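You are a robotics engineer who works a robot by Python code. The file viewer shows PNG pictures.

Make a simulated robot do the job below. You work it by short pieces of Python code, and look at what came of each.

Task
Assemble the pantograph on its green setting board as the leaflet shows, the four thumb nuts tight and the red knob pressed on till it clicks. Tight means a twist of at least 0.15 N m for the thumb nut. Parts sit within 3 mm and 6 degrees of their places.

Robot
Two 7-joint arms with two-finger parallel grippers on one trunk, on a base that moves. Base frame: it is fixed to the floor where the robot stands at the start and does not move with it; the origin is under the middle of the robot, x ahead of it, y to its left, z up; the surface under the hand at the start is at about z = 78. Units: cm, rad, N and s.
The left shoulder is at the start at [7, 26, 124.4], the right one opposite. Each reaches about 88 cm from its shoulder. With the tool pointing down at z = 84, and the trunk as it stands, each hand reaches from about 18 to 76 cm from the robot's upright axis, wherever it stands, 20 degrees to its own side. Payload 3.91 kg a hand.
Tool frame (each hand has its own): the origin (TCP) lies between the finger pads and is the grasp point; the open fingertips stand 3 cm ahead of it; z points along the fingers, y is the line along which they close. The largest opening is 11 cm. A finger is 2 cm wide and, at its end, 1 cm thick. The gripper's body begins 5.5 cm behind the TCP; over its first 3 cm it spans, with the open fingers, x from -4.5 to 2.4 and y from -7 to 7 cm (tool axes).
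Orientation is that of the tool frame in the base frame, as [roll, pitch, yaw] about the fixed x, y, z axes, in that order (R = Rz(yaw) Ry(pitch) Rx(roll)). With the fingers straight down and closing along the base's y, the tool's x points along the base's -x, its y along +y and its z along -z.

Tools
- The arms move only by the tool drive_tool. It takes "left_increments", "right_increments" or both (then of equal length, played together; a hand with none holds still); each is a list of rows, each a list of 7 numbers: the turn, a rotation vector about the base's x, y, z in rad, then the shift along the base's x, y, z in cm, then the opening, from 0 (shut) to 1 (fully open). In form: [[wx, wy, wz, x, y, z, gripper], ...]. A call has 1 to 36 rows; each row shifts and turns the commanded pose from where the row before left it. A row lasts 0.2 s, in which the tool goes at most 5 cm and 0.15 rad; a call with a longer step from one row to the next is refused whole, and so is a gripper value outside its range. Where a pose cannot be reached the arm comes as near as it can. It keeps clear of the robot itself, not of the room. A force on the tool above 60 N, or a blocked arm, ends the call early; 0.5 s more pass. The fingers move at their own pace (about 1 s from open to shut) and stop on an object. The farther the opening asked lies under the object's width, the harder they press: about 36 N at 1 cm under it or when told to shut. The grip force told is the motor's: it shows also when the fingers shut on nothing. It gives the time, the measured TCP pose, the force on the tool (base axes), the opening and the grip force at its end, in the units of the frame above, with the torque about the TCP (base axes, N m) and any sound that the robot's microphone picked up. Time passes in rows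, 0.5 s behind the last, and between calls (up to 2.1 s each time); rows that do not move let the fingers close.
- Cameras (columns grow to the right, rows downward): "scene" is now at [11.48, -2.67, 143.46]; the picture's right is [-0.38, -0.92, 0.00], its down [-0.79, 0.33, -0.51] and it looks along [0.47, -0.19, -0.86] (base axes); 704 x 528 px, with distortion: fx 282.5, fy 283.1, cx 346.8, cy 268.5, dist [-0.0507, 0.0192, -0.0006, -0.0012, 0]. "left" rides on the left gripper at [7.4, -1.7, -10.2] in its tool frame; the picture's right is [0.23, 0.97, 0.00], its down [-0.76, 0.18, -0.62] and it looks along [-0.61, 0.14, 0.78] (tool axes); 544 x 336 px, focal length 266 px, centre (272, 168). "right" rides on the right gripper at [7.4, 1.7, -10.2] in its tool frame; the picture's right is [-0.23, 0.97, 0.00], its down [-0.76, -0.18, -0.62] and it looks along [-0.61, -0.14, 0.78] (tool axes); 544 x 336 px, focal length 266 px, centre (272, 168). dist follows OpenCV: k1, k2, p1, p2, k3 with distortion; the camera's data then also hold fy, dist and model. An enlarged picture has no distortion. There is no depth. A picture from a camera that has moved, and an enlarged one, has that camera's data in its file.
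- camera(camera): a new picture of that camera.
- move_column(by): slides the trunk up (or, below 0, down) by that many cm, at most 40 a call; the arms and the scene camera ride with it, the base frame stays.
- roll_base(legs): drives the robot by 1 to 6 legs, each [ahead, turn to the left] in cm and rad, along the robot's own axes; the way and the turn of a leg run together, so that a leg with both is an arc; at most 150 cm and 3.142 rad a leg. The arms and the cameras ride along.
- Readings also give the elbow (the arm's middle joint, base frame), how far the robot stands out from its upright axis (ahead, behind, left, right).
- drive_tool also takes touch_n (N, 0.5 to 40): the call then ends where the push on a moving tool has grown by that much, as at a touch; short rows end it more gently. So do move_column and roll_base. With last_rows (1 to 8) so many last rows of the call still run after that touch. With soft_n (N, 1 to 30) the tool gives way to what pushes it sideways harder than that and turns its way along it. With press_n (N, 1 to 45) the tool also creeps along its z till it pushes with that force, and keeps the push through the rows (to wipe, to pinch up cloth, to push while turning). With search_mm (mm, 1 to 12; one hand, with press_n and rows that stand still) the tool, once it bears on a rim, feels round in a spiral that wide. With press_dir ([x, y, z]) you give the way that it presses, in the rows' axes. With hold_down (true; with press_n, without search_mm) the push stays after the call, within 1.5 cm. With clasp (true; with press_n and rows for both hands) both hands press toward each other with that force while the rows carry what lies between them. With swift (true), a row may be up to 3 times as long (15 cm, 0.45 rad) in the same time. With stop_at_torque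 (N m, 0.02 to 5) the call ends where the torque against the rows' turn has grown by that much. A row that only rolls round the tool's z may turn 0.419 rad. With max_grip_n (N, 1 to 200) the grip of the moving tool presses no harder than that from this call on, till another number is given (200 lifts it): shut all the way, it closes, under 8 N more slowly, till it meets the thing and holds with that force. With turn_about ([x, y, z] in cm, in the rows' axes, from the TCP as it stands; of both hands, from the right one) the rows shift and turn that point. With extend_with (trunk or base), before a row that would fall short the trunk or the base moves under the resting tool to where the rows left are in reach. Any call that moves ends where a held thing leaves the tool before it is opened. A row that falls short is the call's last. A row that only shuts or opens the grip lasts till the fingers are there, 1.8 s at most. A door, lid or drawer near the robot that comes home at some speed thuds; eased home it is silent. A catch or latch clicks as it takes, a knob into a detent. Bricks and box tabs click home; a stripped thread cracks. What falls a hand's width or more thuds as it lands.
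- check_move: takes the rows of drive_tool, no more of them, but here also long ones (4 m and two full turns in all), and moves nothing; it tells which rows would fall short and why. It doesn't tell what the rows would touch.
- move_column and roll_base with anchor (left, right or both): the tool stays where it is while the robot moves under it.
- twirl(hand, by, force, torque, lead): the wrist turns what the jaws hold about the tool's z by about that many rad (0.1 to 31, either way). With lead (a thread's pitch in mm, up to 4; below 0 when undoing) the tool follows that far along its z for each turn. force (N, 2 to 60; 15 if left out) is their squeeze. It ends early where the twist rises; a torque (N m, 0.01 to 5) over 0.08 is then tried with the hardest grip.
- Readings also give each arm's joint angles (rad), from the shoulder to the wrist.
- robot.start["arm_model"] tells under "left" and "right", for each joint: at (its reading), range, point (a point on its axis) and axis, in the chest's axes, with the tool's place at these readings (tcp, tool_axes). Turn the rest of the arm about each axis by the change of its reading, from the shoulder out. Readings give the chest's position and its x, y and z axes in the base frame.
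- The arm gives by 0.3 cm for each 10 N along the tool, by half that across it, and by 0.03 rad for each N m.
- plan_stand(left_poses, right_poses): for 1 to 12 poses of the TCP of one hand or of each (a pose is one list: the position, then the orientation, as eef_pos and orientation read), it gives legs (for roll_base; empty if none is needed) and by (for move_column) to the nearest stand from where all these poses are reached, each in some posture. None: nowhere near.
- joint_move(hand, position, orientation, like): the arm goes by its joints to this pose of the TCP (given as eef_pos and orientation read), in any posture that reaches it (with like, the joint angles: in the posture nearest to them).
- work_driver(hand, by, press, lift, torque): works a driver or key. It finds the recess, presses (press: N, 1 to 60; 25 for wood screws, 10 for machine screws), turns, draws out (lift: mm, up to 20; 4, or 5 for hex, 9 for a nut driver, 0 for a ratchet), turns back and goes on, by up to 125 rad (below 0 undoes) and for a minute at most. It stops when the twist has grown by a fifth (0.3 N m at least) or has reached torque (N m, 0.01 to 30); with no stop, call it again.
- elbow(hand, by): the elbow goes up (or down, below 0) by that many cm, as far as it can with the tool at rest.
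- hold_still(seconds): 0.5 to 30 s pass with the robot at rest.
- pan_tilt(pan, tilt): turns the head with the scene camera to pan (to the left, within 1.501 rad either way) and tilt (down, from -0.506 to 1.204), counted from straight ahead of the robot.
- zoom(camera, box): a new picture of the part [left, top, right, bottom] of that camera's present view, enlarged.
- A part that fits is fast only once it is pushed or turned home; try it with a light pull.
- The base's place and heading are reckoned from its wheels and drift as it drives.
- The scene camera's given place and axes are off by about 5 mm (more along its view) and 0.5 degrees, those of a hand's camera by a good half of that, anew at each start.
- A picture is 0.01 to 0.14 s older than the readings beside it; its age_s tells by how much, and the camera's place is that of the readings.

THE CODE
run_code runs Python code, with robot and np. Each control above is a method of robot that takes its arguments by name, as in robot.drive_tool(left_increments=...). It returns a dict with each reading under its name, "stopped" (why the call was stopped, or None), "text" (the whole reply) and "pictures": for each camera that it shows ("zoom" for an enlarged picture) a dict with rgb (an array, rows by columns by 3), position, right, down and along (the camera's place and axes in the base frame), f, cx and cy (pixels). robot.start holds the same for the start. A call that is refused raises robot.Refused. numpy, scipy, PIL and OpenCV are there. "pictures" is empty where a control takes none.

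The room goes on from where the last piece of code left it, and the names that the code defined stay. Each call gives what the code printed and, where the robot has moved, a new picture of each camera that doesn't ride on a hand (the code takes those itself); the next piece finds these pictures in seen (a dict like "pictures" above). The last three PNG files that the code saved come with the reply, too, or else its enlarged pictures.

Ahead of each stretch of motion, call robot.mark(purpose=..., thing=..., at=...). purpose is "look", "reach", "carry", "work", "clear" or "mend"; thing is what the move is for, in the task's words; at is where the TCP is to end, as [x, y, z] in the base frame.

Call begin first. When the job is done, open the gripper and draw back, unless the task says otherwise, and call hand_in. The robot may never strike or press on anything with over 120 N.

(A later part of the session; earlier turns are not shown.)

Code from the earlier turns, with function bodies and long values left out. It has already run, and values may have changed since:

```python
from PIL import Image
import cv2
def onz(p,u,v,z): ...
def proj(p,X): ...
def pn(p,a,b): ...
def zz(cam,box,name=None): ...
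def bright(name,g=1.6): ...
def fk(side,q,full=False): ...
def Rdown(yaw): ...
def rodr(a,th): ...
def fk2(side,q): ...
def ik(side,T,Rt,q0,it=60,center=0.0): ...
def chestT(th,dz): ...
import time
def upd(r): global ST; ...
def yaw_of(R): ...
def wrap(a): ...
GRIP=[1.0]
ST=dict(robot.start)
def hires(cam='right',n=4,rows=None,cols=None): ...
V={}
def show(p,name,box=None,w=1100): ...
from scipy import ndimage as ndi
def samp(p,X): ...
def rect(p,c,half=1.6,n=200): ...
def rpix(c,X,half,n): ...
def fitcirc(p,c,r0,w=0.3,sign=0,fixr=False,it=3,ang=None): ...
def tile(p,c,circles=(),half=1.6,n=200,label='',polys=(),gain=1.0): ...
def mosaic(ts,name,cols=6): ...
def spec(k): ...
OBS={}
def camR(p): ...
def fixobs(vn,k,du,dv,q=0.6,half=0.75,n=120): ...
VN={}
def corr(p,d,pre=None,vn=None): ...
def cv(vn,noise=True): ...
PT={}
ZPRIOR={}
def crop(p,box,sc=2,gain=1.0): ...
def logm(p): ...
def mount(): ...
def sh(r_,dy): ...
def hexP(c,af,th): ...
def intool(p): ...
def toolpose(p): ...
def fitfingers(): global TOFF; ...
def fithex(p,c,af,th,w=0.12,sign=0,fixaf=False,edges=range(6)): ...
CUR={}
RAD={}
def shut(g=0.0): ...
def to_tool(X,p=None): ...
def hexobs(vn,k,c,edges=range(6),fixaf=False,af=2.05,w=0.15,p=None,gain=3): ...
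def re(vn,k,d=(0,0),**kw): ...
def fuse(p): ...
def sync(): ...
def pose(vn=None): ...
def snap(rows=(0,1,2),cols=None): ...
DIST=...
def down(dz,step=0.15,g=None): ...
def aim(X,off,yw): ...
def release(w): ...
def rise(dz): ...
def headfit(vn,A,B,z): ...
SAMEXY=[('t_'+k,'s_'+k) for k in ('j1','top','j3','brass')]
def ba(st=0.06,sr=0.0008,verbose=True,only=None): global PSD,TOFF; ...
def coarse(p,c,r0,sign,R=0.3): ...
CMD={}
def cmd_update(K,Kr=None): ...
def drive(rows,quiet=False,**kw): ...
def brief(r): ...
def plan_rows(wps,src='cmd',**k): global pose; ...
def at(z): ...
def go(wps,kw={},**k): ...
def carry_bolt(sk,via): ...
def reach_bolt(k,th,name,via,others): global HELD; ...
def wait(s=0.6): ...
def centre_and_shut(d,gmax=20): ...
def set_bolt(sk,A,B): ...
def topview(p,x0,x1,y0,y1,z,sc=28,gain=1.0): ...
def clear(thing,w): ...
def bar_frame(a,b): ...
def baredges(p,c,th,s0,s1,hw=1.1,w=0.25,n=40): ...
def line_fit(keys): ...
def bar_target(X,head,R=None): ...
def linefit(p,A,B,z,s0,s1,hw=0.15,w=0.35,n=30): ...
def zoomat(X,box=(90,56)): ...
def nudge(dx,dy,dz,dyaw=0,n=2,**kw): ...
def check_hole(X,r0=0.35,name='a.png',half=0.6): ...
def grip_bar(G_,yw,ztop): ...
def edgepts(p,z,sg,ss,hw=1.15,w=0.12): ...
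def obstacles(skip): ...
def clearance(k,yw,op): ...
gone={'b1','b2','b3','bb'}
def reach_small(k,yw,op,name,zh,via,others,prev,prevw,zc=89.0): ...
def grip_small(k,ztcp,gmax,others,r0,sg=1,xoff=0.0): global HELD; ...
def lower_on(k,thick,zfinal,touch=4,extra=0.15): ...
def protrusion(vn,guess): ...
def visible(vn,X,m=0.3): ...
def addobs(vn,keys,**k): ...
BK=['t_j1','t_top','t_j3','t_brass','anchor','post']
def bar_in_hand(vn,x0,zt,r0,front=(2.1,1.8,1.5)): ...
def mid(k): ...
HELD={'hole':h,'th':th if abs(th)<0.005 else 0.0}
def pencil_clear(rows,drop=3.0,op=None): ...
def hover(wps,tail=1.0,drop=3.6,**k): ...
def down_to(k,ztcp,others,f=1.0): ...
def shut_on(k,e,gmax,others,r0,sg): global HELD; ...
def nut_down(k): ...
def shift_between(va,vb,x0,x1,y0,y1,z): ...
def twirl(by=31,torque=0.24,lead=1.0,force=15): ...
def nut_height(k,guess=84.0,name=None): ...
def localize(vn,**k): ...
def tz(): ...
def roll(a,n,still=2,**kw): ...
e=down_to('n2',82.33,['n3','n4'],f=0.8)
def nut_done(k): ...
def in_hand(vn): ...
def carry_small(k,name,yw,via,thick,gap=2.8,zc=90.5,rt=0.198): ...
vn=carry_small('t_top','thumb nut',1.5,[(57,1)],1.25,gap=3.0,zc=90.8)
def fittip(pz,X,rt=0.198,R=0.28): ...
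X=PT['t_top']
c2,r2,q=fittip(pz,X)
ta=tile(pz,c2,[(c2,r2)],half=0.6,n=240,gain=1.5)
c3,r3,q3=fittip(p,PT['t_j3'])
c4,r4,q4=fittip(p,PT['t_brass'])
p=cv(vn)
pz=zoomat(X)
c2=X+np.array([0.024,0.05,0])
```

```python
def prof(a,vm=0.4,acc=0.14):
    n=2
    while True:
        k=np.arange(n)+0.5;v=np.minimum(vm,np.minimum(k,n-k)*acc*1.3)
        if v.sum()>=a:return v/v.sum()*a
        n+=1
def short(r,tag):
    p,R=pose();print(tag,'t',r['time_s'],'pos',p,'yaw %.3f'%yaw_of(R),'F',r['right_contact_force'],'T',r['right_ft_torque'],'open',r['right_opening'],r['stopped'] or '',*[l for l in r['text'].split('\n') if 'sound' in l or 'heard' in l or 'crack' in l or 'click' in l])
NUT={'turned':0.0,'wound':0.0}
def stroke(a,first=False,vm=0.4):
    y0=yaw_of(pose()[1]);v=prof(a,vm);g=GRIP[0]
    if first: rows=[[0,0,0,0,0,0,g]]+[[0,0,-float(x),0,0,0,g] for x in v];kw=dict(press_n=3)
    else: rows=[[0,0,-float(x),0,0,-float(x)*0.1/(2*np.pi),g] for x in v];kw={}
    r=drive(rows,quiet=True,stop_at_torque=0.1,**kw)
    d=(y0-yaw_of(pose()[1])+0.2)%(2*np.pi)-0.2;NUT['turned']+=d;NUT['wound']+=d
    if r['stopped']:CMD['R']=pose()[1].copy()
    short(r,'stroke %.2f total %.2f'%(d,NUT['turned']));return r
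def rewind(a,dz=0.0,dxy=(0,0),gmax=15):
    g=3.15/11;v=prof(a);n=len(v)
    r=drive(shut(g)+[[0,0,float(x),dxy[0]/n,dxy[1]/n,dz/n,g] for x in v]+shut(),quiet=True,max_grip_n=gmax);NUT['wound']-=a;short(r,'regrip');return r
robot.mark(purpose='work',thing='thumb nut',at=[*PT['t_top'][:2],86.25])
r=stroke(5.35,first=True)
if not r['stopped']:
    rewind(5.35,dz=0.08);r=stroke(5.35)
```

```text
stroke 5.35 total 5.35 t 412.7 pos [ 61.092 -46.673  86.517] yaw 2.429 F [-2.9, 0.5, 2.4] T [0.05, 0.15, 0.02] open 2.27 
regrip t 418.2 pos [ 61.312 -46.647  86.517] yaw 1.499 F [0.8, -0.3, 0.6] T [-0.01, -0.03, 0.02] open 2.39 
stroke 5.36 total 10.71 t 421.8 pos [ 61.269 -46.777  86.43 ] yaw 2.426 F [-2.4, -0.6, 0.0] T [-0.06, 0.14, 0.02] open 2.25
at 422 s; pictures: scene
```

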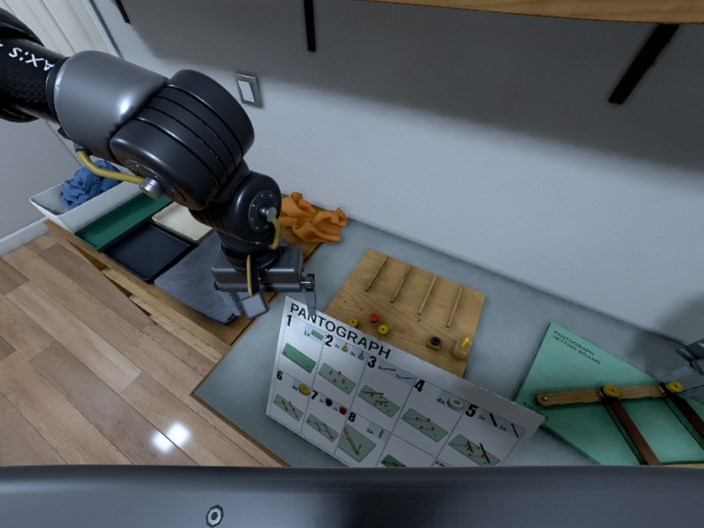

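```python
rewind(5.35,dxy=(-0.05,0.02));r=stroke(5.35)
if not r['stopped']:
    rewind(5.35);r=stroke(5.35,vm=0.25)
pa=zz('right',[232,98,322,154],'a.png');bright('a.png',1.5)
```

```text
regrip t 427.0 pos [ 61.15  -46.744  86.433] yaw 1.499 F [-0.2, 0.3, 1.8] T [0.01, 0.01, -0.04] open 2.34 
stroke 5.35 total 16.06 t 430.6 pos [ 61.276 -46.698  86.297] yaw 2.428 F [-2.7, -0.7, 0.9] T [-0.06, 0.11, 0.04] open 2.29 
regrip t 435.7 pos [ 61.158 -46.65   86.328] yaw 1.493 F [0.0, 0.7, 0.8] T [0.01, -0.01, -0.03] open 2.37 
stroke 2.70 total 18.76 t 439.0 pos [ 61.125 -46.772  86.307] yaw -1.209 F [-1.2, -0.2, -0.7] T [0.04, 0.02, 0.03] open 2.31 stopped in row 13 (right hand): the torque grew by the amount asked; the commanded pose is now the measured one
at 439 s; pictures: scene, a.png
```

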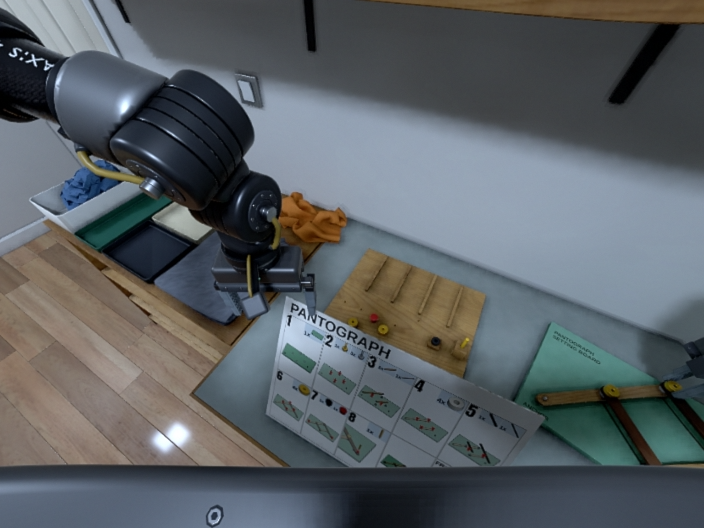

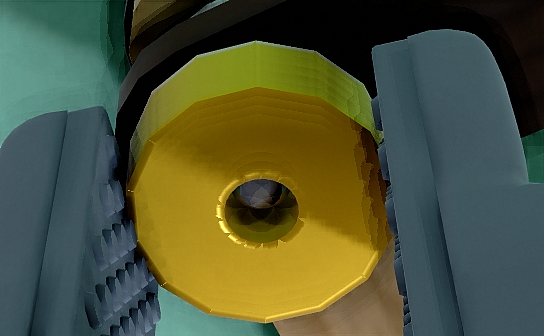

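```python
def tighten(steps=(0.12,0.12,0.12,0.12,0.12),gmax=30,want=0.235):
    for i,a in enumerate(steps):
        n=max(int(round(a/0.025)),2)
        r=drive([[0,0,-a/n,0,0,0,0.0]]*n+shut(),quiet=True,max_grip_n=gmax);NUT['wound']+=a;short(r,'tighten')
        if tz()>=want:break
tighten()
pa=zz('right',[232,98,322,154],'a.png');bright('a.png',1.5)
```

```text
tighten t 440.4 pos [ 61.151 -46.641  86.293] yaw -1.320 F [2.1, -3.1, 0.2] T [0.01, 0.0, 0.2] open 2.28 
tighten t 441.7 pos [ 61.139 -46.721  86.261] yaw -1.438 F [-0.8, 0.7, 1.4] T [0.0, 0.02, 0.25] open 2.28
at 442 s; pictures: scene, a.png
```

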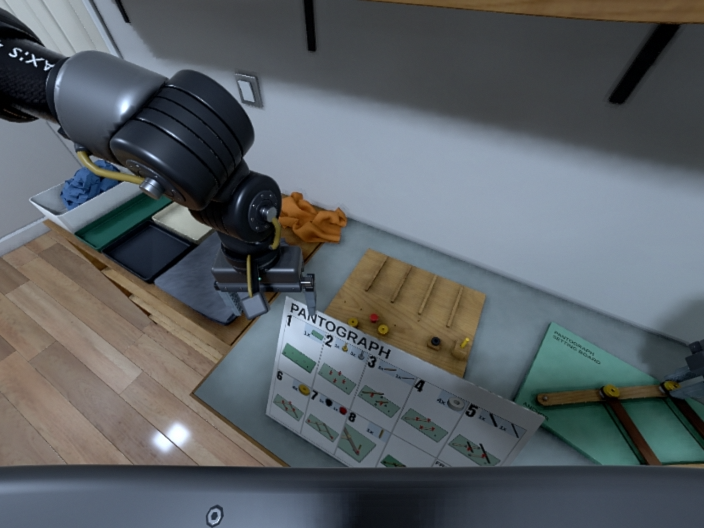

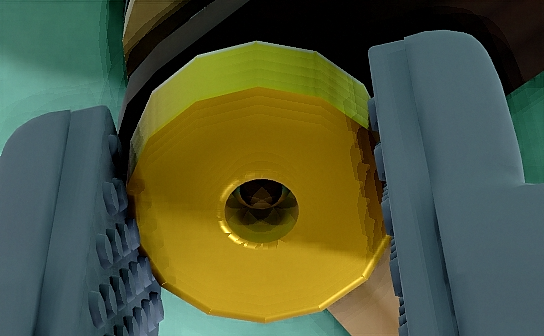

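```python
nut_done('top');print(clearance('n3',1.5,3.7))
def reach_small(k,yw,op,name,zh,via,others,prev,prevw,zc=89.0,dyaw=None):
    clear(prev,prevw);b=PT[k]
    robot.mark(purpose='reach',thing=name,at=[b[0],b[1],zh-1.5])
    y0=yaw_of(CMD['R']);dy=wrap(yw-y0) if dyaw is None else dyaw;m=len(via)
    hover([at(zc)]+[(*v,zc+0.5,y0+dy*(i+1)/(m+1)) for i,v in enumerate(via)]+[(b[0],b[1],zc-0.5,y0+dy),(b[0],b[1],zh,y0+dy)],blend=[(3.0,6)]+[12]*len(via)+[(6,2.5)],g=op/11,grange=(0.3,0.7),wmax=0.145,tail=0.75)
    vn=snap();show(V[vn],'a.png',(0,0,2176,1008),w=800)
    addobs(vn,[k]+[o for o in others if o not in gone]);localize(vn);cmd_update(0.3,0)
    t,R=pose();print('in tool',R.T@(PT[k]-t));return vn
vn=reach_small('n3',1.5,3.7,'thumb nut',83.9,[(57,-3)],['n4','bush'],'thumb nut',3.7,zc=90.0)
e=down_to('n3',82.33,['n4'],f=0.8)
t1=shut_on('n3',e*np.array([0.5,1,1]),15,['n4'],0.338,1)
vn=carry_small('t_j3','thumb nut',1.5,[(57.5,-3)],1.25,gap=3.0,zc=90.8)
```

```text
0.6347771090451271
t 449.2 pos [45.155 15.028 84.012] yaw 1.4969 tilt [-0.002  0.004] F [0.4, -0.1, -0.2] T [-0.01, 0.0, 0.0] open 3.65 gf 0.0 elb [ 53.  -4. 121.] stopped None
   meas-cmd [0.108 0.168 0.112] [-1.7  3.9 -3.1]
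n3 [0.063 0.04 ] 0.334 0.88  | 
loc r65 [-0.05  -0.024  0.02 ] [-0.   0.1 -0. ] res {'n3': 0.7}
in tool [-0.14  -0.032  3.981]

loc r66 [-0.108 -0.065  0.056] [-0.   0.1  0. ] res {'n3': 2.6}
in tool [0.039 0.016 2.234] tcp [45.063 14.851 82.286]
t 452.5 pos [45.076 14.833 82.278] yaw 1.4969 tilt [-0.005  0.006] F [-0.1, 0.0, 0.5] T [-0.03, 0.01, 0.01] open 2.43 gf 13.3 elb [ 53.  -4. 120.] stopped None
   meas-cmd [-0.    -0.012  0.028] [-4.   4.9 -2.2]

z 2.2260331344900974 2.2344305782839506
in hand [0.011 0.002 2.23 ] r 0.335 q 0.90 
t 458.4 pos [ 49.489 -54.496  90.168] yaw 1.4967 tilt [-0.003  0.005] F [-0.1, -0.6, 0.5] T [0.0, 0.04, 0.01] open 2.43 gf 13.2 elb [ 28. -56. 126.] stopped None
   meas-cmd [-0.011 -0.044 -0.015] [-3.4  4.8 -3.3]
in hand [0.014 0.003 2.23 ] r 0.338 q 1.00 
tip seen at [ 0.041 -0.104  0.   ] r 0.198 q 0.86

loc r68 [-0.035  0.07  -0.027] [0.1 0.1 0. ] res {'t_j3': 1.3}
["right joints allow a turn about the tool's z of: [5.76, -0.175]"]
at 458 s; pictures: scene, a.png, b.png
```

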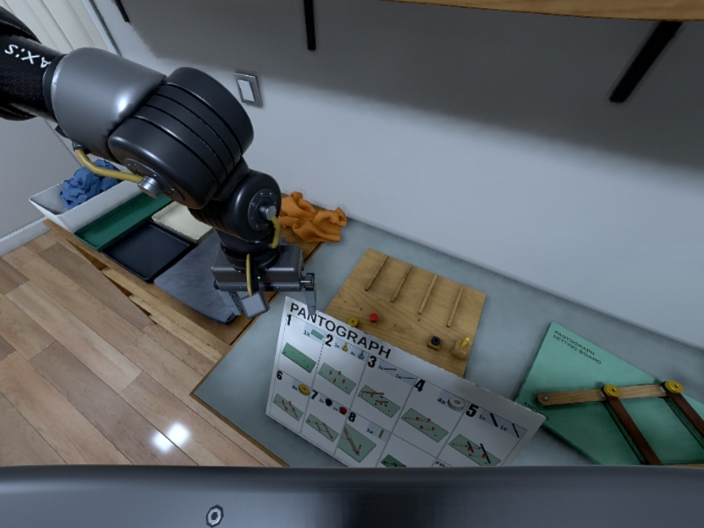

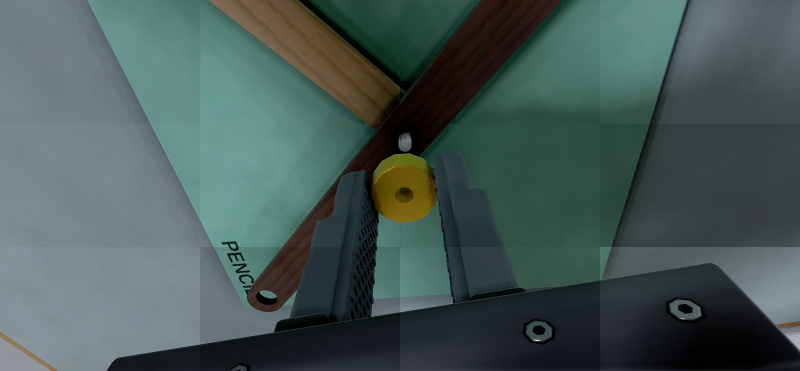

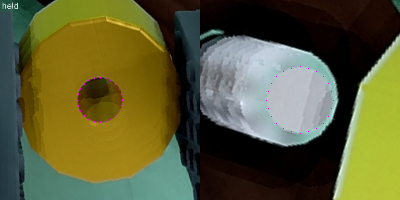

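```python
d=PT['t_j3']-PT['t_top'];d[2]=0;d/=np.linalg.norm(d);PT['pend']=np.r_[(PT['t_j3']+14*d)[:2],82.79];RAD['pend']=(0.677,0);ZPRIOR['pend']=(82.79,0.05)
BK.remove('post');BK.append('pend');DIST.append(('t_j3','pend'))
addobs(vn,['pend'],half=1,n=200,gain=1.5);localize(vn)
zb=nut_down('t_j3')
```

```text
pend [-0.045  0.102] 0.676 0.88  | 
loc r68 [-0.001  0.021 -0.016] [-0.   0.   0.3] res {'t_j3': 5.1, 'pend': 1.8}
correction [ 0.069 -0.045 -2.969]
t 463.0 pos [ 49.456 -54.449  86.436] yaw 1.4966 tilt [-0.003  0.006] F [0.0, -0.1, 0.7] T [0.02, 0.01, 0.01] open 2.43 gf 12.9 elb [ 30. -56. 125.] stopped stopped in row 19 (right hand): the force on the tool changed by as much as was asked; the commanded pose now lies on the row's line, as far along as the tool got
   meas-cmd [-0.11   0.058  0.125] [-2.3  5.1 -3. ]
nut bottom at 82.96 (tip 83.70)
at 463 s; pictures: scene, b.png
```

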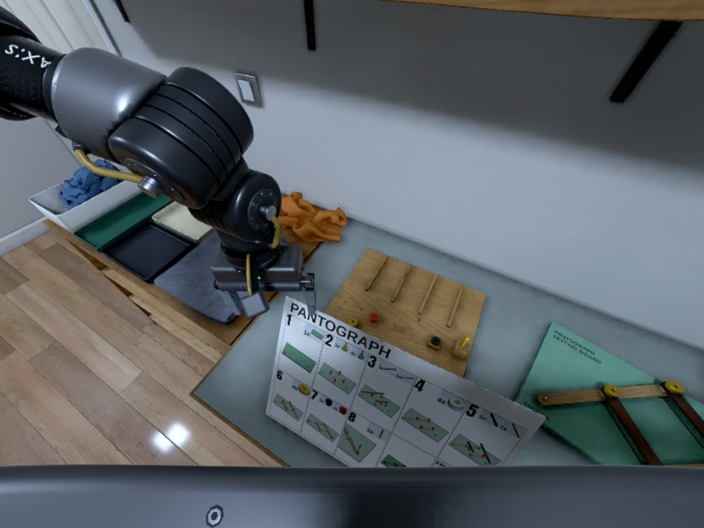

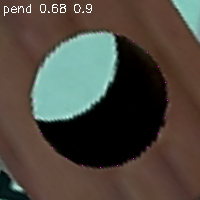

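```python
def screw(k,a=5.45):
    NUT.update(turned=0.0,wound=0.0)
    robot.mark(purpose='work',thing='thumb nut',at=[*PT[k][:2],86.25])
    r=stroke(a,first=True);n=1
    while not r['stopped'] and n<5:
        F=np.array(r['right_contact_force'][:2]);dxy=np.where(np.abs(F)>1.5,F*0.015,0)
        rewind(a,dz=0.08 if n==1 else 0,dxy=tuple(map(float,dxy)));n+=1
        r=stroke(a,vm=0.4 if n<4 else 0.22)
    return r
r=screw('t_j3')
pa=zz('right',[232,98,322,154])
if r['stopped'] and 16.5<NUT['turned']<22: tighten()
pb=zz('right',[232,98,322,154]);Image.fromarray(np.hstack([pa['rgb'],pb['rgb']])).save('a.png');bright('a.png',1.5)
```

```text
stroke 5.45 total 5.45 t 466.9 pos [ 49.51  -54.382  86.421] yaw 2.332 F [0.4, -1.1, 3.3] T [-0.05, -0.03, 0.01] open 2.43 
regrip t 471.8 pos [ 49.458 -54.405  86.505] yaw 1.504 F [1.3, -0.2, 0.9] T [-0.02, -0.11, -0.02] open 2.42 
stroke 5.46 total 10.90 t 475.4 pos [ 49.499 -54.372  86.45 ] yaw 2.331 F [-0.5, -0.2, 3.8] T [0.02, -0.02, 0.0] open 2.23 
regrip t 480.7 pos [ 49.591 -54.336  86.465] yaw 1.504 F [0.1, 0.8, 1.4] T [0.03, 0.05, 0.01] open 2.24 
stroke 5.46 total 16.36 t 484.4 pos [ 49.411 -54.33   86.245] yaw 2.328 F [0.8, 0.4, 1.3] T [0.05, -0.02, 0.0] open 2.23 
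regrip t 489.6 pos [ 49.525 -54.387  86.214] yaw 1.500 F [-0.6, 0.7, -0.3] T [0.01, 0.02, 0.0] open 2.24 
stroke 2.87 total 19.24 t 493.7 pos [ 49.467 -54.458  86.177] yaw -1.374 F [0.4, -1.2, 0.3] T [-0.03, -0.01, -0.11] open 2.24 stopped in row 15 (right hand): the torque grew by the amount asked; the commanded pose is now the measured one
tighten t 495.0 pos [ 49.42  -54.432  86.222] yaw -1.478 F [1.5, 1.6, 0.0] T [0.02, -0.02, 0.13] open 2.23 
tighten t 496.3 pos [ 49.484 -54.484  86.198] yaw -1.597 F [2.2, -0.4, 0.8] T [-0.01, 0.01, 0.2] open 2.23 
tighten t 497.6 pos [ 49.462 -54.447  86.16 ] yaw -1.716 F [0.7, 1.8, 0.1] T [-0.01, 0.0, 0.25] open 2.23
at 498 s; pictures: scene, a.png
```

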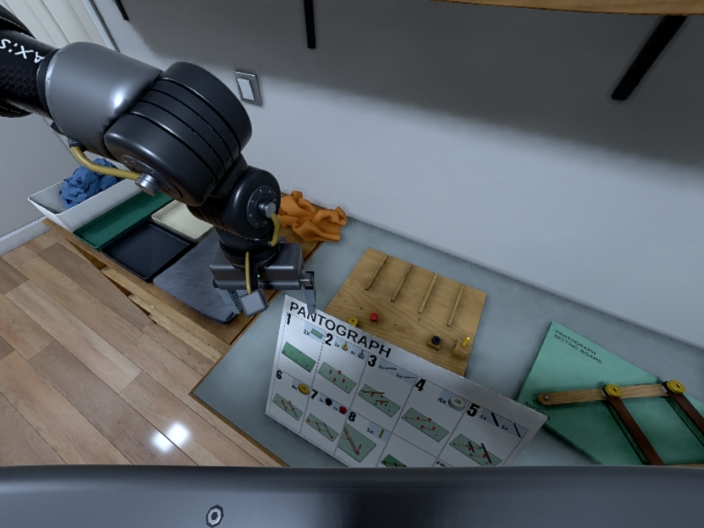

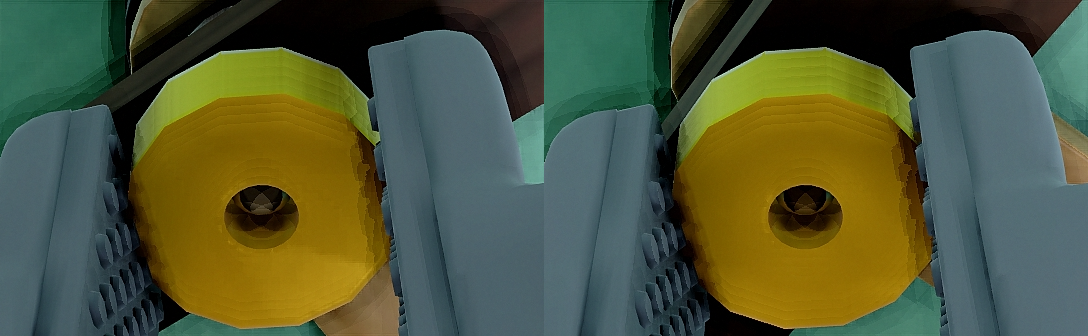

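```python
print(ST['chest position'],ST['left_eef_pos']);nut_done('j3')
vn=reach_small('n4',0.1,3.7,'thumb nut',83.9,[(57,-3)],['bush'],'thumb nut',3.7,zc=90.0)
e=down_to('n4',82.33,[],f=0.8)
t1=shut_on('n4',e*np.array([0.5,1,1]),15,[],0.338,1)
vn=carry_small('t_brass','thumb nut',1.6,[(57.5,-3)],1.25,gap=3.0,zc=90.8)
```

```text
[0.06, 0.0, 123.42] [26.13, 28.46, 108.03]
t 504.6 pos [43.086 22.918 84.011] yaw 0.1007 tilt [ 0.001 -0.003] F [-0.6, 1.3, 0.0] T [0.02, 0.01, 0.0] open 3.73 gf 0.0 elb [ 50.   2. 120.] stopped None
   meas-cmd [0.016 0.259 0.111] [ 1.1 -2.6  0.7]
n4 [-0.063  0.051] 0.336 0.99  | 
loc r69 [ 0.044 -0.045 -0.025] [-0. -0.  0.] res {'n4': 0.5}
in tool [-0.092  0.21   3.936]

loc r70 [-0.064  0.026  0.04 ] [0. 0. 0.] res {'n4': 0.5}
in tool [0.01  0.015 2.246] tcp [43.059 22.671 82.295]
t 507.3 pos [43.081 22.63  82.256] yaw 0.1008 tilt [-0.001 -0.002] F [-0.4, 0.5, 0.5] T [0.01, -0.01, -0.02] open 2.42 gf 13.1 elb [ 50.   2. 119.] stopped None
   meas-cmd [ 0.021  0.029 -0.025] [-0.9 -1.3  0.6]

z 2.207271219985186 2.2462204041993896
in hand [0.025 0.024 2.227] r 0.336 q 1.00 
t 513.1 pos [ 41.756 -42.664  90.224] yaw 1.5973 tilt [ 0.004 -0.001] F [0.3, 0.2, -0.8] T [0.02, -0.01, 0.0] open 2.42 gf 12.6 elb [ 25. -56. 126.] stopped None
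   meas-cmd [-0.159  0.009  0.048] [ 4.1 -0.6 -2.7]
in hand [0.035 0.024 2.227] r 0.336 q 1.00 
tip seen at [0.031 0.119 0.   ] r 0.198 q 0.92

loc r72 [-0.023 -0.083  0.037] [-0.1  0.  -0. ] res {'t_brass': 1.1}
["right joints allow a turn about the tool's z of: [5.411, -0.524]"]
at 513 s; pictures: scene, a.png, b.png
```

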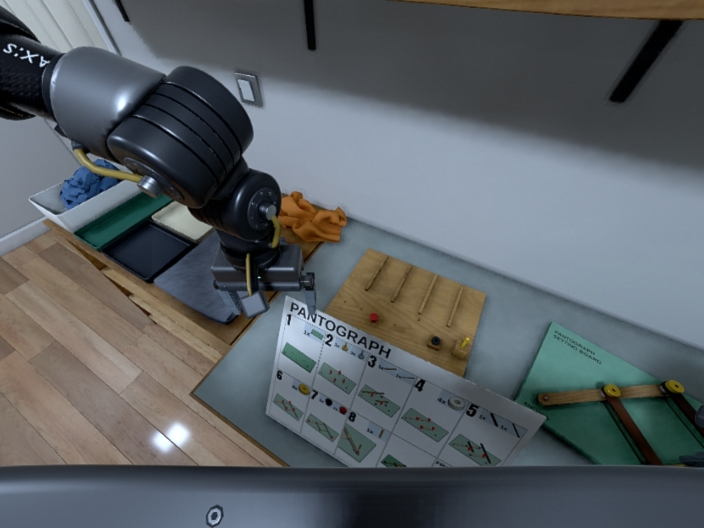

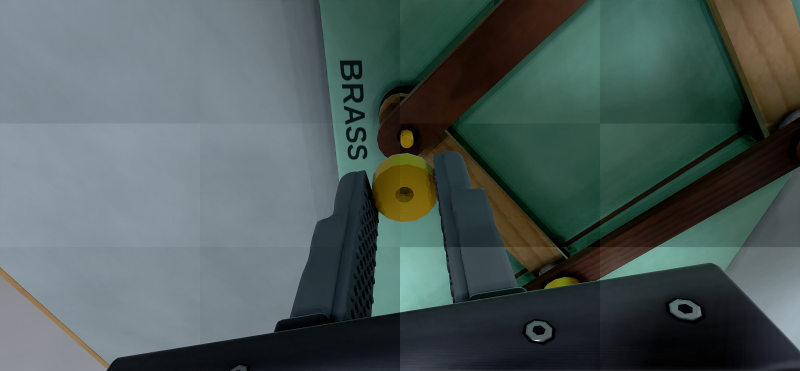

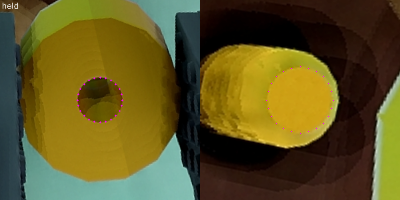

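```python
def nut_down(k,f=1.0):
    vn=CUR['vn'];X=onz(cv(vn),*OBS[(vn,k)][0],PT[k][2]);t,R=pose();H=t+R@(HELD['hole']+np.array([0,0,1.25]));d=X-H;gap=-d[2];g=GRIP[0]
    print('correction',d)
    rows=[[0,0,0,float(f*d[0]),float(f*d[1]),-0.3,g]]+down(gap-0.3-0.3,0.45)+down(1.2,0.1)
    r=drive(rows,touch_n=3);t,R=pose();zb=(t+R@(HELD['hole']+np.array([0,0,1.25])))[2];print('nut bottom at %.2f (tip %.2f)'%(zb,X[2]));return zb
zb=nut_down('t_brass',0.85)
```

```text
correction [ 0.185  0.07  -3.086]
t 517.0 pos [ 42.107 -42.612  86.613] yaw 1.5981 tilt [0.002 0.002] F [-1.4, -1.4, 1.0] T [-0.02, 0.08, 0.01] open 2.42 gf 12.9 elb [ 27. -56. 126.] stopped stopped in row 17 (right hand): the force on the tool changed by as much as was asked; the commanded pose now lies on the row's line, as far along as the tool got
   meas-cmd [ 0.076 -0.001  0.411] [ 1.6  2.  -1.5]
nut bottom at 83.14 (tip 83.70)
at 517 s; pictures: scene
```

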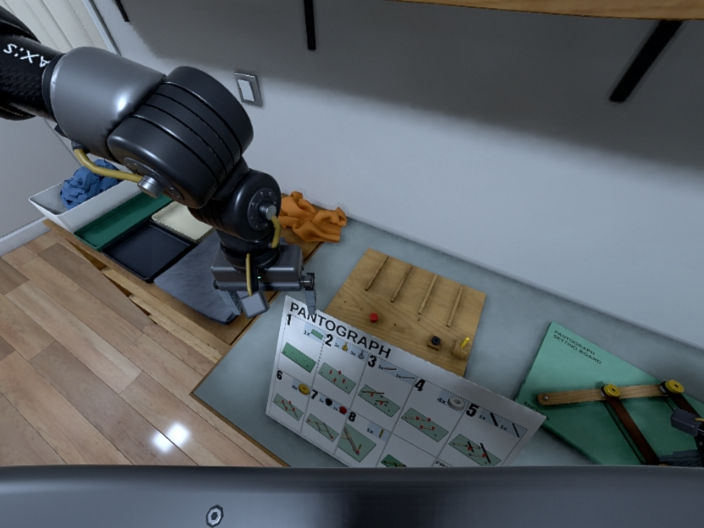

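```python
def stroke(a,first=False,vm=0.4,dxy=(0,0)):
    y0=yaw_of(pose()[1]);v=prof(a,vm);g=GRIP[0]
    if first: rows=[[0,0,0,dxy[0],dxy[1],0,g]]+[[0,0,-float(x),0,0,0,g] for x in v];kw=dict(press_n=3)
    else: rows=[[0,0,-float(x),0,0,-float(x)*0.1/(2*np.pi),g] for x in v];kw={}
    r=drive(rows,quiet=True,stop_at_torque=0.1,**kw)
    d=(y0-yaw_of(pose()[1])+0.2)%(2*np.pi)-0.2;NUT['turned']+=d;NUT['wound']+=d
    if r['stopped']:CMD['R']=pose()[1].copy()
    short(r,'stroke %.2f total %.2f'%(d,NUT['turned']));return r
def screw(k,a=5.45,dxy=(0,0)):
    NUT.update(turned=0.0,wound=0.0)
    robot.mark(purpose='work',thing='thumb nut',at=[*PT[k][:2],86.25])
    r=stroke(a,first=True,dxy=dxy);n=1
    while not r['stopped'] and n<5:
        F=np.array(r['right_contact_force'][:2]);dxy=np.where(np.abs(F)>1.5,F*0.015,0)
        rewind(a,dz=0.08 if n==1 else 0,dxy=tuple(map(float,dxy)));n+=1
        r=stroke(a,vm=0.4 if n<4 else 0.22)
    return r
r=screw('t_brass',5.25,(-0.08,-0.03))
pa=zz('right',[232,98,322,154])
if r['stopped'] and 16.5<NUT['turned']<22: tighten()
pb=zz('right',[232,98,322,154]);Image.fromarray(np.hstack([pa['rgb'],pb['rgb']])).save('a.png');bright('a.png',1.5)
```

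```text
stroke 5.25 total 5.25 t 520.8 pos [ 41.963 -42.747  86.516] yaw 2.629 F [0.0, -0.6, 3.7] T [-0.06, 0.03, 0.0] open 2.41 
regrip t 526.0 pos [ 41.98  -42.709  86.653] yaw 1.605 F [-2.2, -0.9, 0.0] T [-0.03, 0.07, 0.01] open 2.4 
stroke 5.26 total 10.51 t 529.7 pos [ 42.004 -42.71   86.495] yaw 2.629 F [-2.5, -0.1, 0.7] T [-0.06, 0.11, 0.04] open 2.24 
regrip t 534.6 pos [ 41.914 -42.686  86.466] yaw 1.599 F [0.3, 0.1, 0.9] T [0.03, -0.02, -0.02] open 2.41 
stroke 5.25 total 15.76 t 538.1 pos [ 41.958 -42.682  86.396] yaw 2.635 F [-3.8, 0.4, 2.5] T [-0.03, 0.08, 0.05] open 2.41 
regrip t 544.0 pos [ 41.966 -42.625  86.291] yaw 1.600 F [-1.6, 0.8, 0.1] T [-0.01, 0.03, 0.03] open 2.41 
stroke 3.84 total 19.60 t 548.8 pos [ 41.92  -42.69   86.359] yaw -2.237 F [-0.8, 0.0, 0.2] T [-0.02, 0.0, -0.03] open 2.28 stopped in row 20 (right hand): the torque grew by the amount asked; the commanded pose is now the measured one
tighten t 550.0 pos [ 41.861 -42.678  86.361] yaw -2.349 F [0.3, 1.4, -0.2] T [-0.02, -0.01, 0.11] open 2.23 
tighten t 551.8 pos [ 41.851 -42.718  86.422] yaw -2.470 F [-3.2, -2.0, 3.4] T [0.02, 0.03, 0.13] open 2.23 
tighten t 553.1 pos [ 41.939 -42.631  86.39 ] yaw -2.582 F [-1.2, -0.5, 3.2] T [0.0, 0.02, 0.26] open 2.24
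at 553 s; pictures: scene, a.png
```

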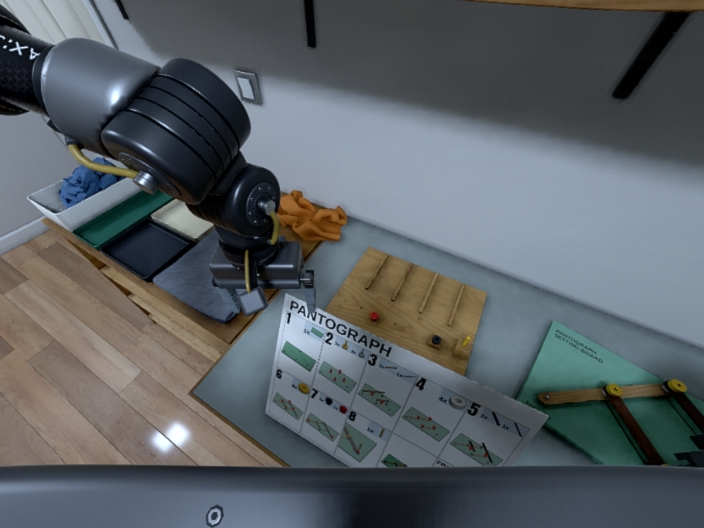

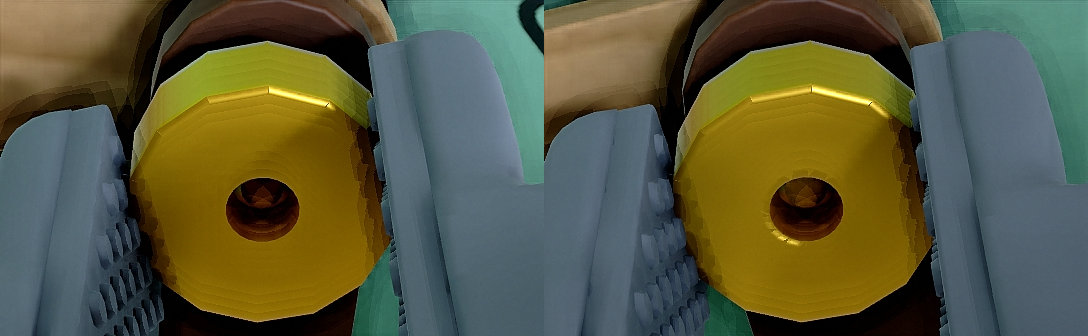

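```python
tighten(steps=(0.07,));nut_done('brass')
ts=[]
for v_ in ('r3','r4','r21','r22','r1','r2'):
    ts.append(tile(cv(v_),PT['bush'],[(PT['bush'],1.1),(PT['bush'],0.46)],half=2.6,n=350,label=v_,gain=2.0));print(v_,cv(v_)['position'])
mosaic(ts,'a.png',3);print(PT['bush'],PT['pen'])
```

```text
tighten t 554.0 pos [ 41.92  -42.677  86.423] yaw -2.652 F [-2.8, -1.1, 2.9] T [-0.02, 0.03, 0.29] open 2.24 
r3 [57.21   4.742 96.555]
r4 [57.095  4.778 93.316]
r21 [54.643 -8.778 94.445]
r22 [54.683 -8.568 92.734]
r1 [ 51.226 -24.558 102.444]
r2 [ 56.709   3.857 102.382]
[48.088  2.042 80.855] [48.768 -3.856 86.249]
at 554 s; pictures: scene, a.png
```

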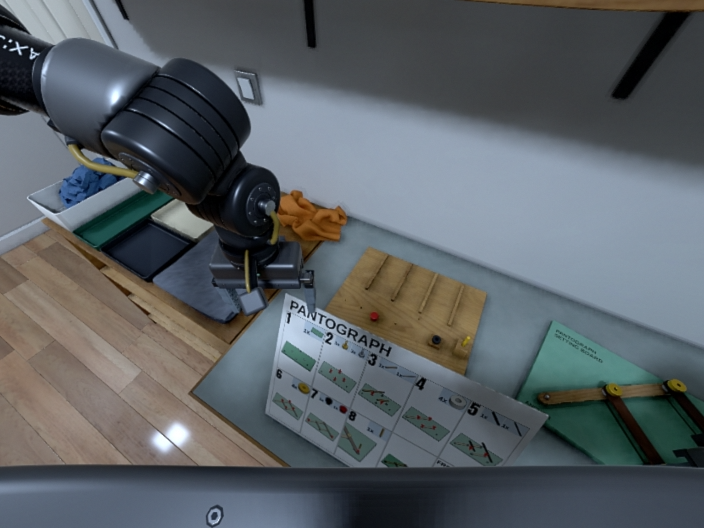

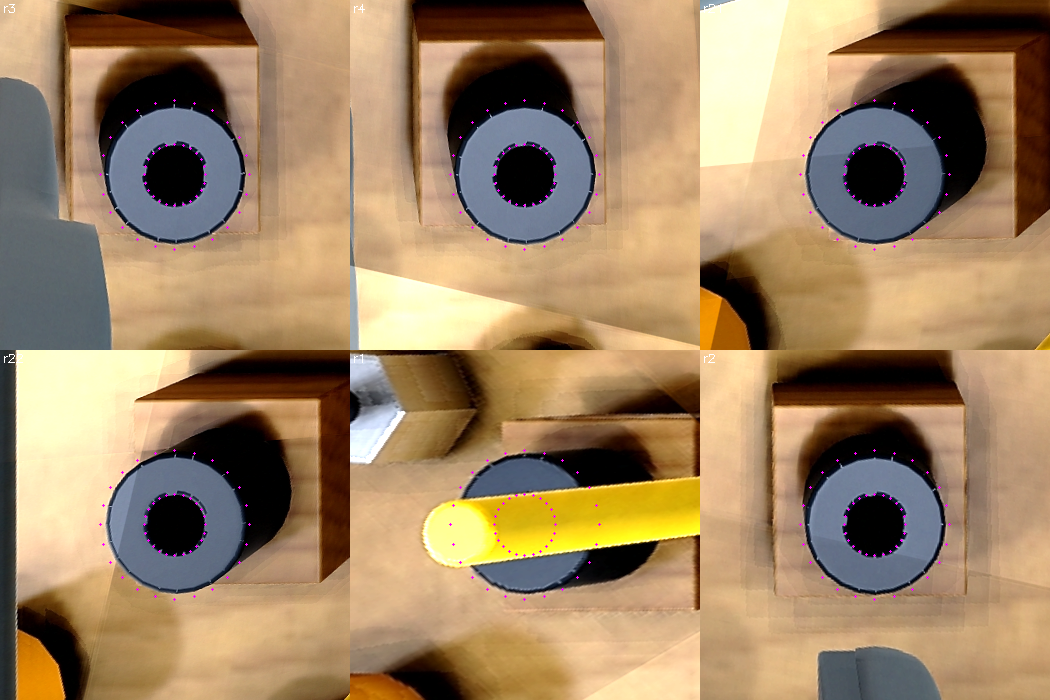

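```python
RAD['bush']=(0.99,0)
vn=reach_small('bush',-1.0,3.4,'black bush',84.7,[(55,-22),(57.5,1)],['pen'],'thumb nut',3.7,zc=90.0)
```

```text
t 560.2 pos [48.03   1.928 84.78 ] yaw -1.0034 tilt [ 0.004 -0.003] F [0.3, 0.3, 0.4] T [0.0, 0.04, -0.01] open 3.45 gf 0.0 elb [ 56. -18. 120.] stopped None
   meas-cmd [-0.058 -0.115  0.08 ] [ 3.6 -2.6 -3.4]
bush [0.008 0.023] 1.013 0.62  | pen [ 0.003 -0.018] 0.372 0.96  | 
loc r73 [-0.006  0.018 -0.016] [-0.1  0.   0. ] res {'bush': 2.0, 'pen': 0.3}
in tool [-0.04 -0.09  3.91]
at 560 s; pictures: scene, a.png, b.png
```

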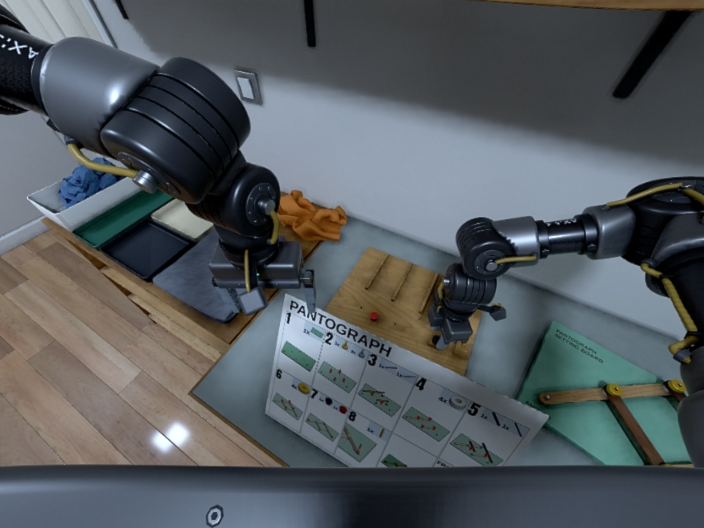

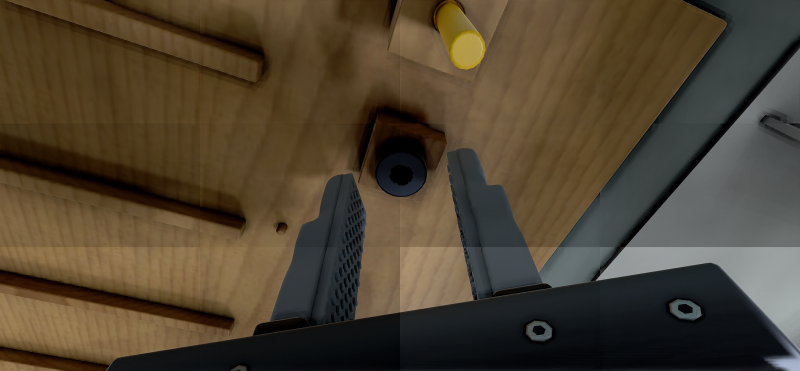

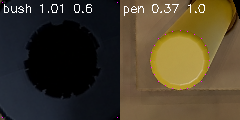

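```python
t1=grip_small('bush',83.25,20,['pen'],0.99,-1);Image.fromarray(t1).save('c.png')
X=PT['pend'];yw=-1.0;xy=aim(X,HELD['hole'],yw);zh=X[2]+2.6+HELD['z']+1.9
robot.mark(purpose='carry',thing='black bush',at=[*xy,86.1])
hover([at(91),(57,-1,91.3,yw),(53,-35,91.3,yw),(*xy,91.3,yw),(*xy,zh,yw)],blend=[(3.5,4),8,12,(6,0.6)],tail=0.8,drop=4.4)
vn=snap();show(V[vn],'a.png',(0,0,2176,1008),w=900);t2=in_hand(vn)
addobs(vn,['pend','N_j3','N_brass'],half=1.2,n=300,extra=[t2],gain=1.5,R=0.25);localize(vn)
```

```text
t 562.8 pos [48.066  2.11  83.215] yaw -1.0041 tilt [ 0.003 -0.002] F [0.2, 0.2, 1.1] T [-0.01, 0.0, 0.01] open 1.94 gf 17.2 elb [ 56. -18. 119.] stopped None
   meas-cmd [-0.03   0.019 -0.011] [ 2.3 -1.2 -3.1]

loc r74 [ 0.076  0.031 -0.017] [0.  0.1 0.1] res {'pen': 0.4}
in hand [0.062 0.03  2.343] r 0.973 q 0.58 
t 568.7 pos [ 37.88  -62.254  89.703] yaw -1.0045 tilt [ 0.002 -0.002] F [-0.2, -0.9, 0.0] T [0.01, 0.0, -0.01] open 1.98 gf 21.0 elb [ 18. -57. 128.] stopped None
   meas-cmd [ 0.009 -0.077  0.069] [ 2.3 -2.  -4.5]
in hand [-0.331  0.081  2.343] r 0.913 q 0.25 (kept the earlier fit)
pend [-0.055 -0.088] 0.675 0.82  | N_j3 [-0.008 -0.175] 0.335 0.97  | 
loc r75 [0.013 0.083 0.021] [ 0.2 -0.2  0.4] res {'pend': 2.5, 'N_j3': 3.2}
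at 569 s; pictures: scene, c.png, a.png, b.png
```

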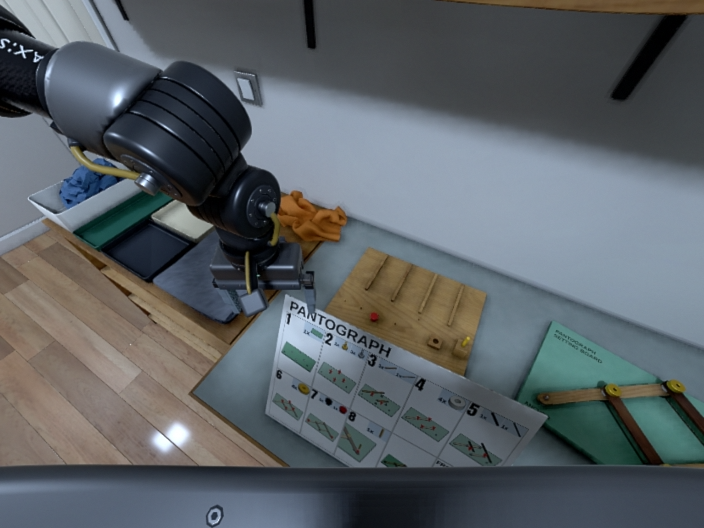

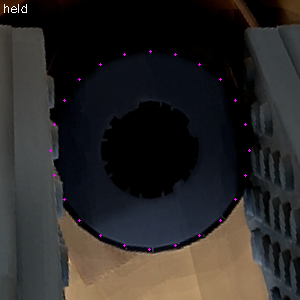

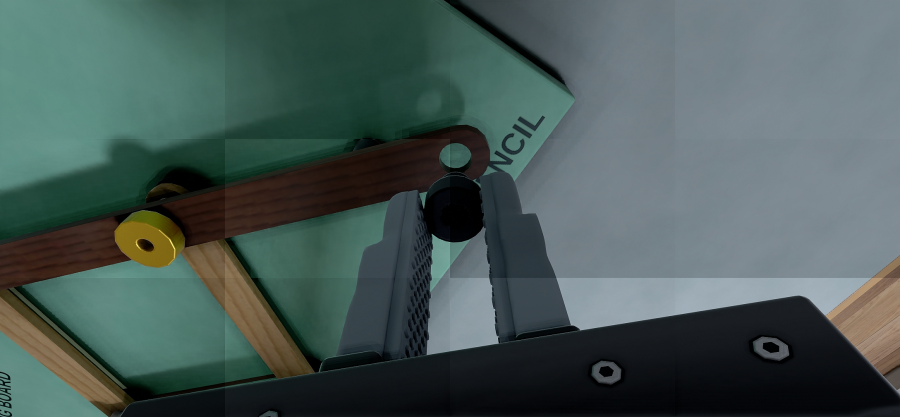

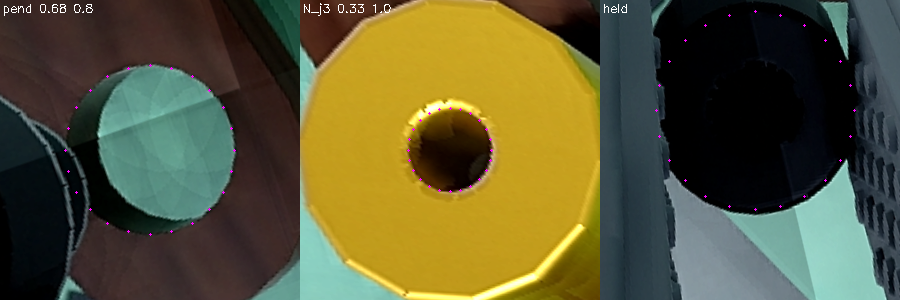

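```python
ZPRIOR['pend']=(82.77,0.1);DIST.remove(('t_j3','pend'));DIST.append(('s_j3','pend'))
t0=time.time();ba(only=['r68','r75']);print(time.time()-t0,PT['pend'],PT['N_j3'],PT['t_j3'],PT['anchor'])
HELD['q']=0;c=intool(V[vn]);h,r_,q=fitcirc(c,[0.06,0,HELD['z']],1.03,w=0.12,fixr=True,ang=(125,235));print(h,q)
HELD['hole']=np.array([h[0],0.005,HELD['z']])
X=onz(cv(vn),*OBS[(vn,'pend')][0],PT['pend'][2]);t,R=pose();H=t+R@(HELD['hole']+np.array([0,0,1.93]));d=X-H;gap=-d[2];print('correction',d)
g=GRIP[0];rows=[[0,0,0,float(d[0]),float(d[1]),-0.3,g]]+down(gap-0.6,0.45)+down(1.45,0.12)
r=drive(rows,touch_n=4);t,R=pose();print('head bottom',t[2]-HELD['z']-0.92)
```

```text
cost 81.3 n 196 cal r [-0.1801, -0.0707, 0.042, -0.0034, 0.0027, 0.0028, -0.0004] TOFF [ 0.013 -0.008 -0.004  0.964  0.081]
r68 rms 0.42 noise [-0.014  0.081 -0.046] [ 0.1 -0.   0.1] []
r75 rms 0.42 noise [-0.011  0.106  0.02 ] [ 0.1 -0.   0.2] []
7.962375640869141 [ 37.823 -62.168  82.742] [ 49.513 -54.451  84.032] [ 49.508 -54.455  83.686] [ 45.983 -23.082  82.277]
[0.054 0.008 2.343] 1.0
correction [-0.081  0.006 -2.712]
t 570.8 pos [ 37.761 -62.172  87.281] yaw -1.0042 tilt [ 0.003 -0.002] F [0.7, 1.1, 0.0] T [0.0, 0.01, 0.01] open 1.98 gf 21.6 elb [ 18. -57. 126.] stopped stopped in row 8 (right hand): the force on the tool changed by as much as was asked; the commanded pose now lies on the row's line, as far along as the tool got
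   meas-cmd [-0.032  0.018  1.492] [ 2.3 -1.8 -3.5]
head bottom 84.01742227237253
at 571 s; pictures: scene
```

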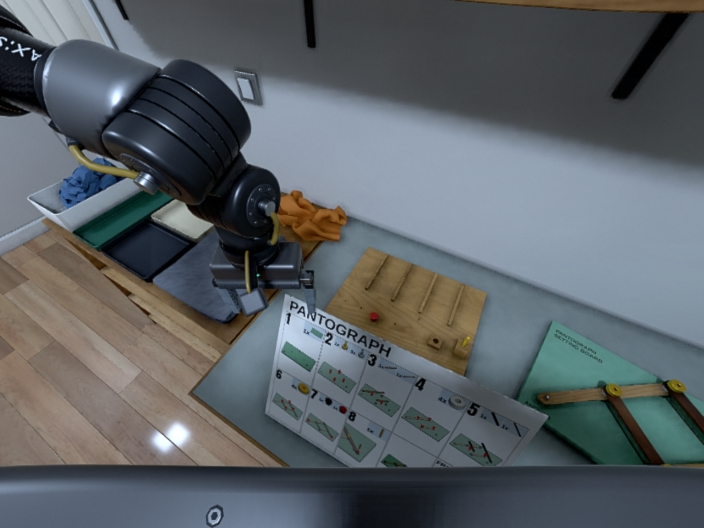

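```python
vn=snap();addobs(vn,['N_j3'],name=None);localize(vn)
pa=zz('right',[232,80,322,136]);pb=zz('right',[215,70,335,144])
Image.fromarray(np.hstack([pa['rgb'],cv2.resize(pb['rgb'],(544,336))])).save('a.png');bright('a.png',2.2)
t,R=pose();print(t,t+R@(HELD['hole']+np.array([0,0,2.1])),PT['pend'])
pz=zoomat(PT['pend']);mosaic([tile(pz,PT['pend'],[(PT['pend'],0.677),(PT['pend'],1.15)],half=1.5,n=600,gain=2.5)],'b.png',1)
```

```text
N_j3 [-0.004  0.131] 0.339 0.97  | 
loc r76 [ 0.034 -0.061 -0.044] [-0.1  0.1 -0.3] res {'N_j3': 0.7}
[ 37.795 -62.233  87.236] [ 37.828 -62.27   82.793] [ 37.823 -62.168  82.742]
at 571 s; pictures: a.png, b.png
```

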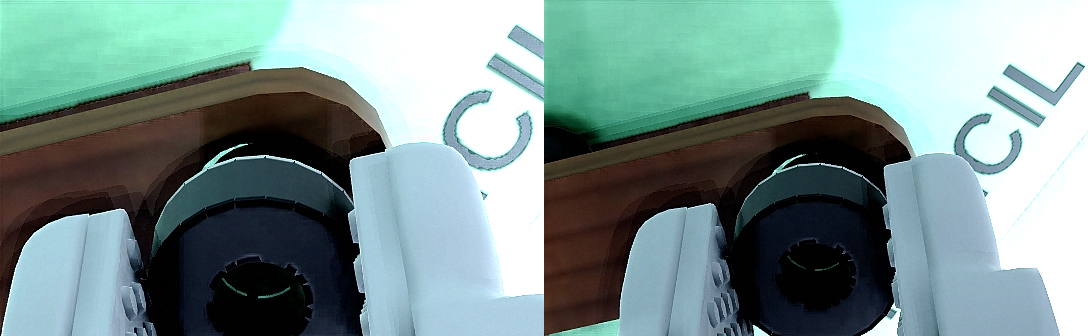

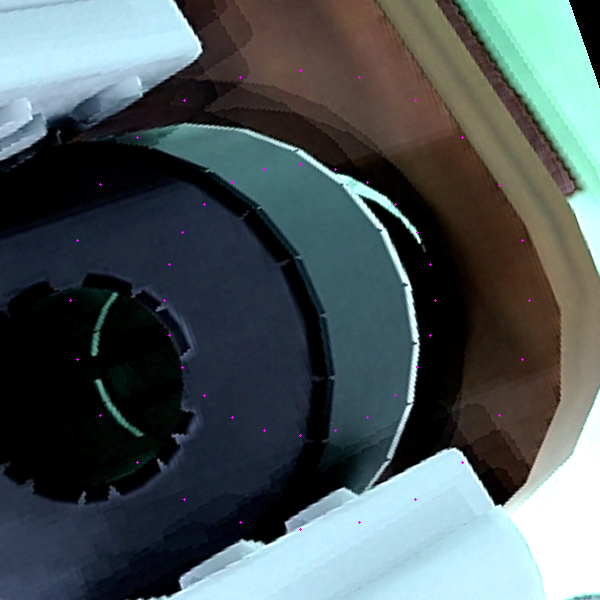

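```python
g=GRIP[0]
r=drive([[0,0,0,0.025,0.085,0.03,g],[0,0,0,0,0,0,g]]+down(1.45,0.12),touch_n=5);t,R=pose();print('head bottom',t[2]-HELD['z']-0.92)
```

```text
t 574.8 pos [ 37.72  -62.035  86.066] yaw -1.0047 tilt [ 0.003 -0.002] F [-0.7, -0.2, 1.2] T [0.03, 0.01, 0.0] open 1.89 gf 19.2 elb [ 18. -57. 126.] stopped stopped in row 15 (right hand): the force on the tool changed by as much as was asked; the commanded pose now lies on the row's line, as far along as the tool got
   meas-cmd [-0.065  0.053  0.206] [ 1.3 -1.  -2.3]
head bottom 82.80321459472255
at 575 s; pictures: scene
```

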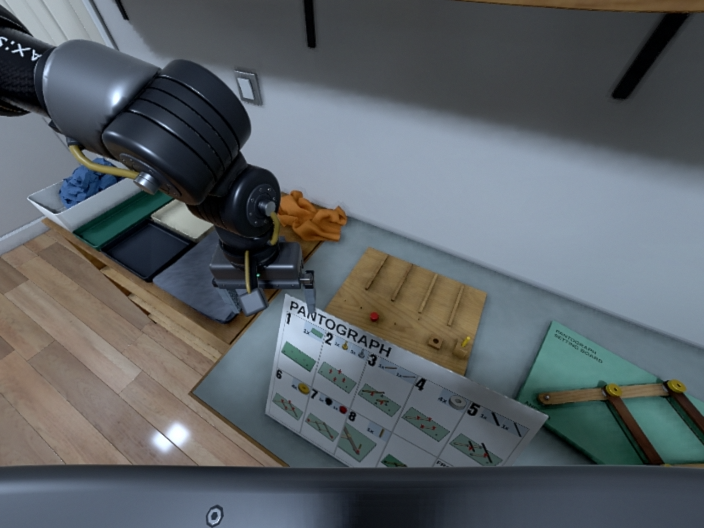

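```python
ts=[]
for v_ in ('r7','r9','r3','r2','l0','r69'):
    c=np.array([46.85,18.38,80.3]);ts.append(tile(cv(v_),c,[(c,1.1)],half=2.5,n=350,label=v_,gain=1.5));print(v_,cv(v_)['position'])
mosaic(ts,'a.png',3)
```

```text
r7 [49.493 14.93  93.43 ]
r9 [57.075 23.205 93.041]
r3 [57.209  4.762 96.557]
r2 [ 56.706   3.879 102.386]
l0 [ 29.487  10.184 118.27 ]
r69 [50.655 22.102 94.271]
at 575 s; pictures: a.png
```

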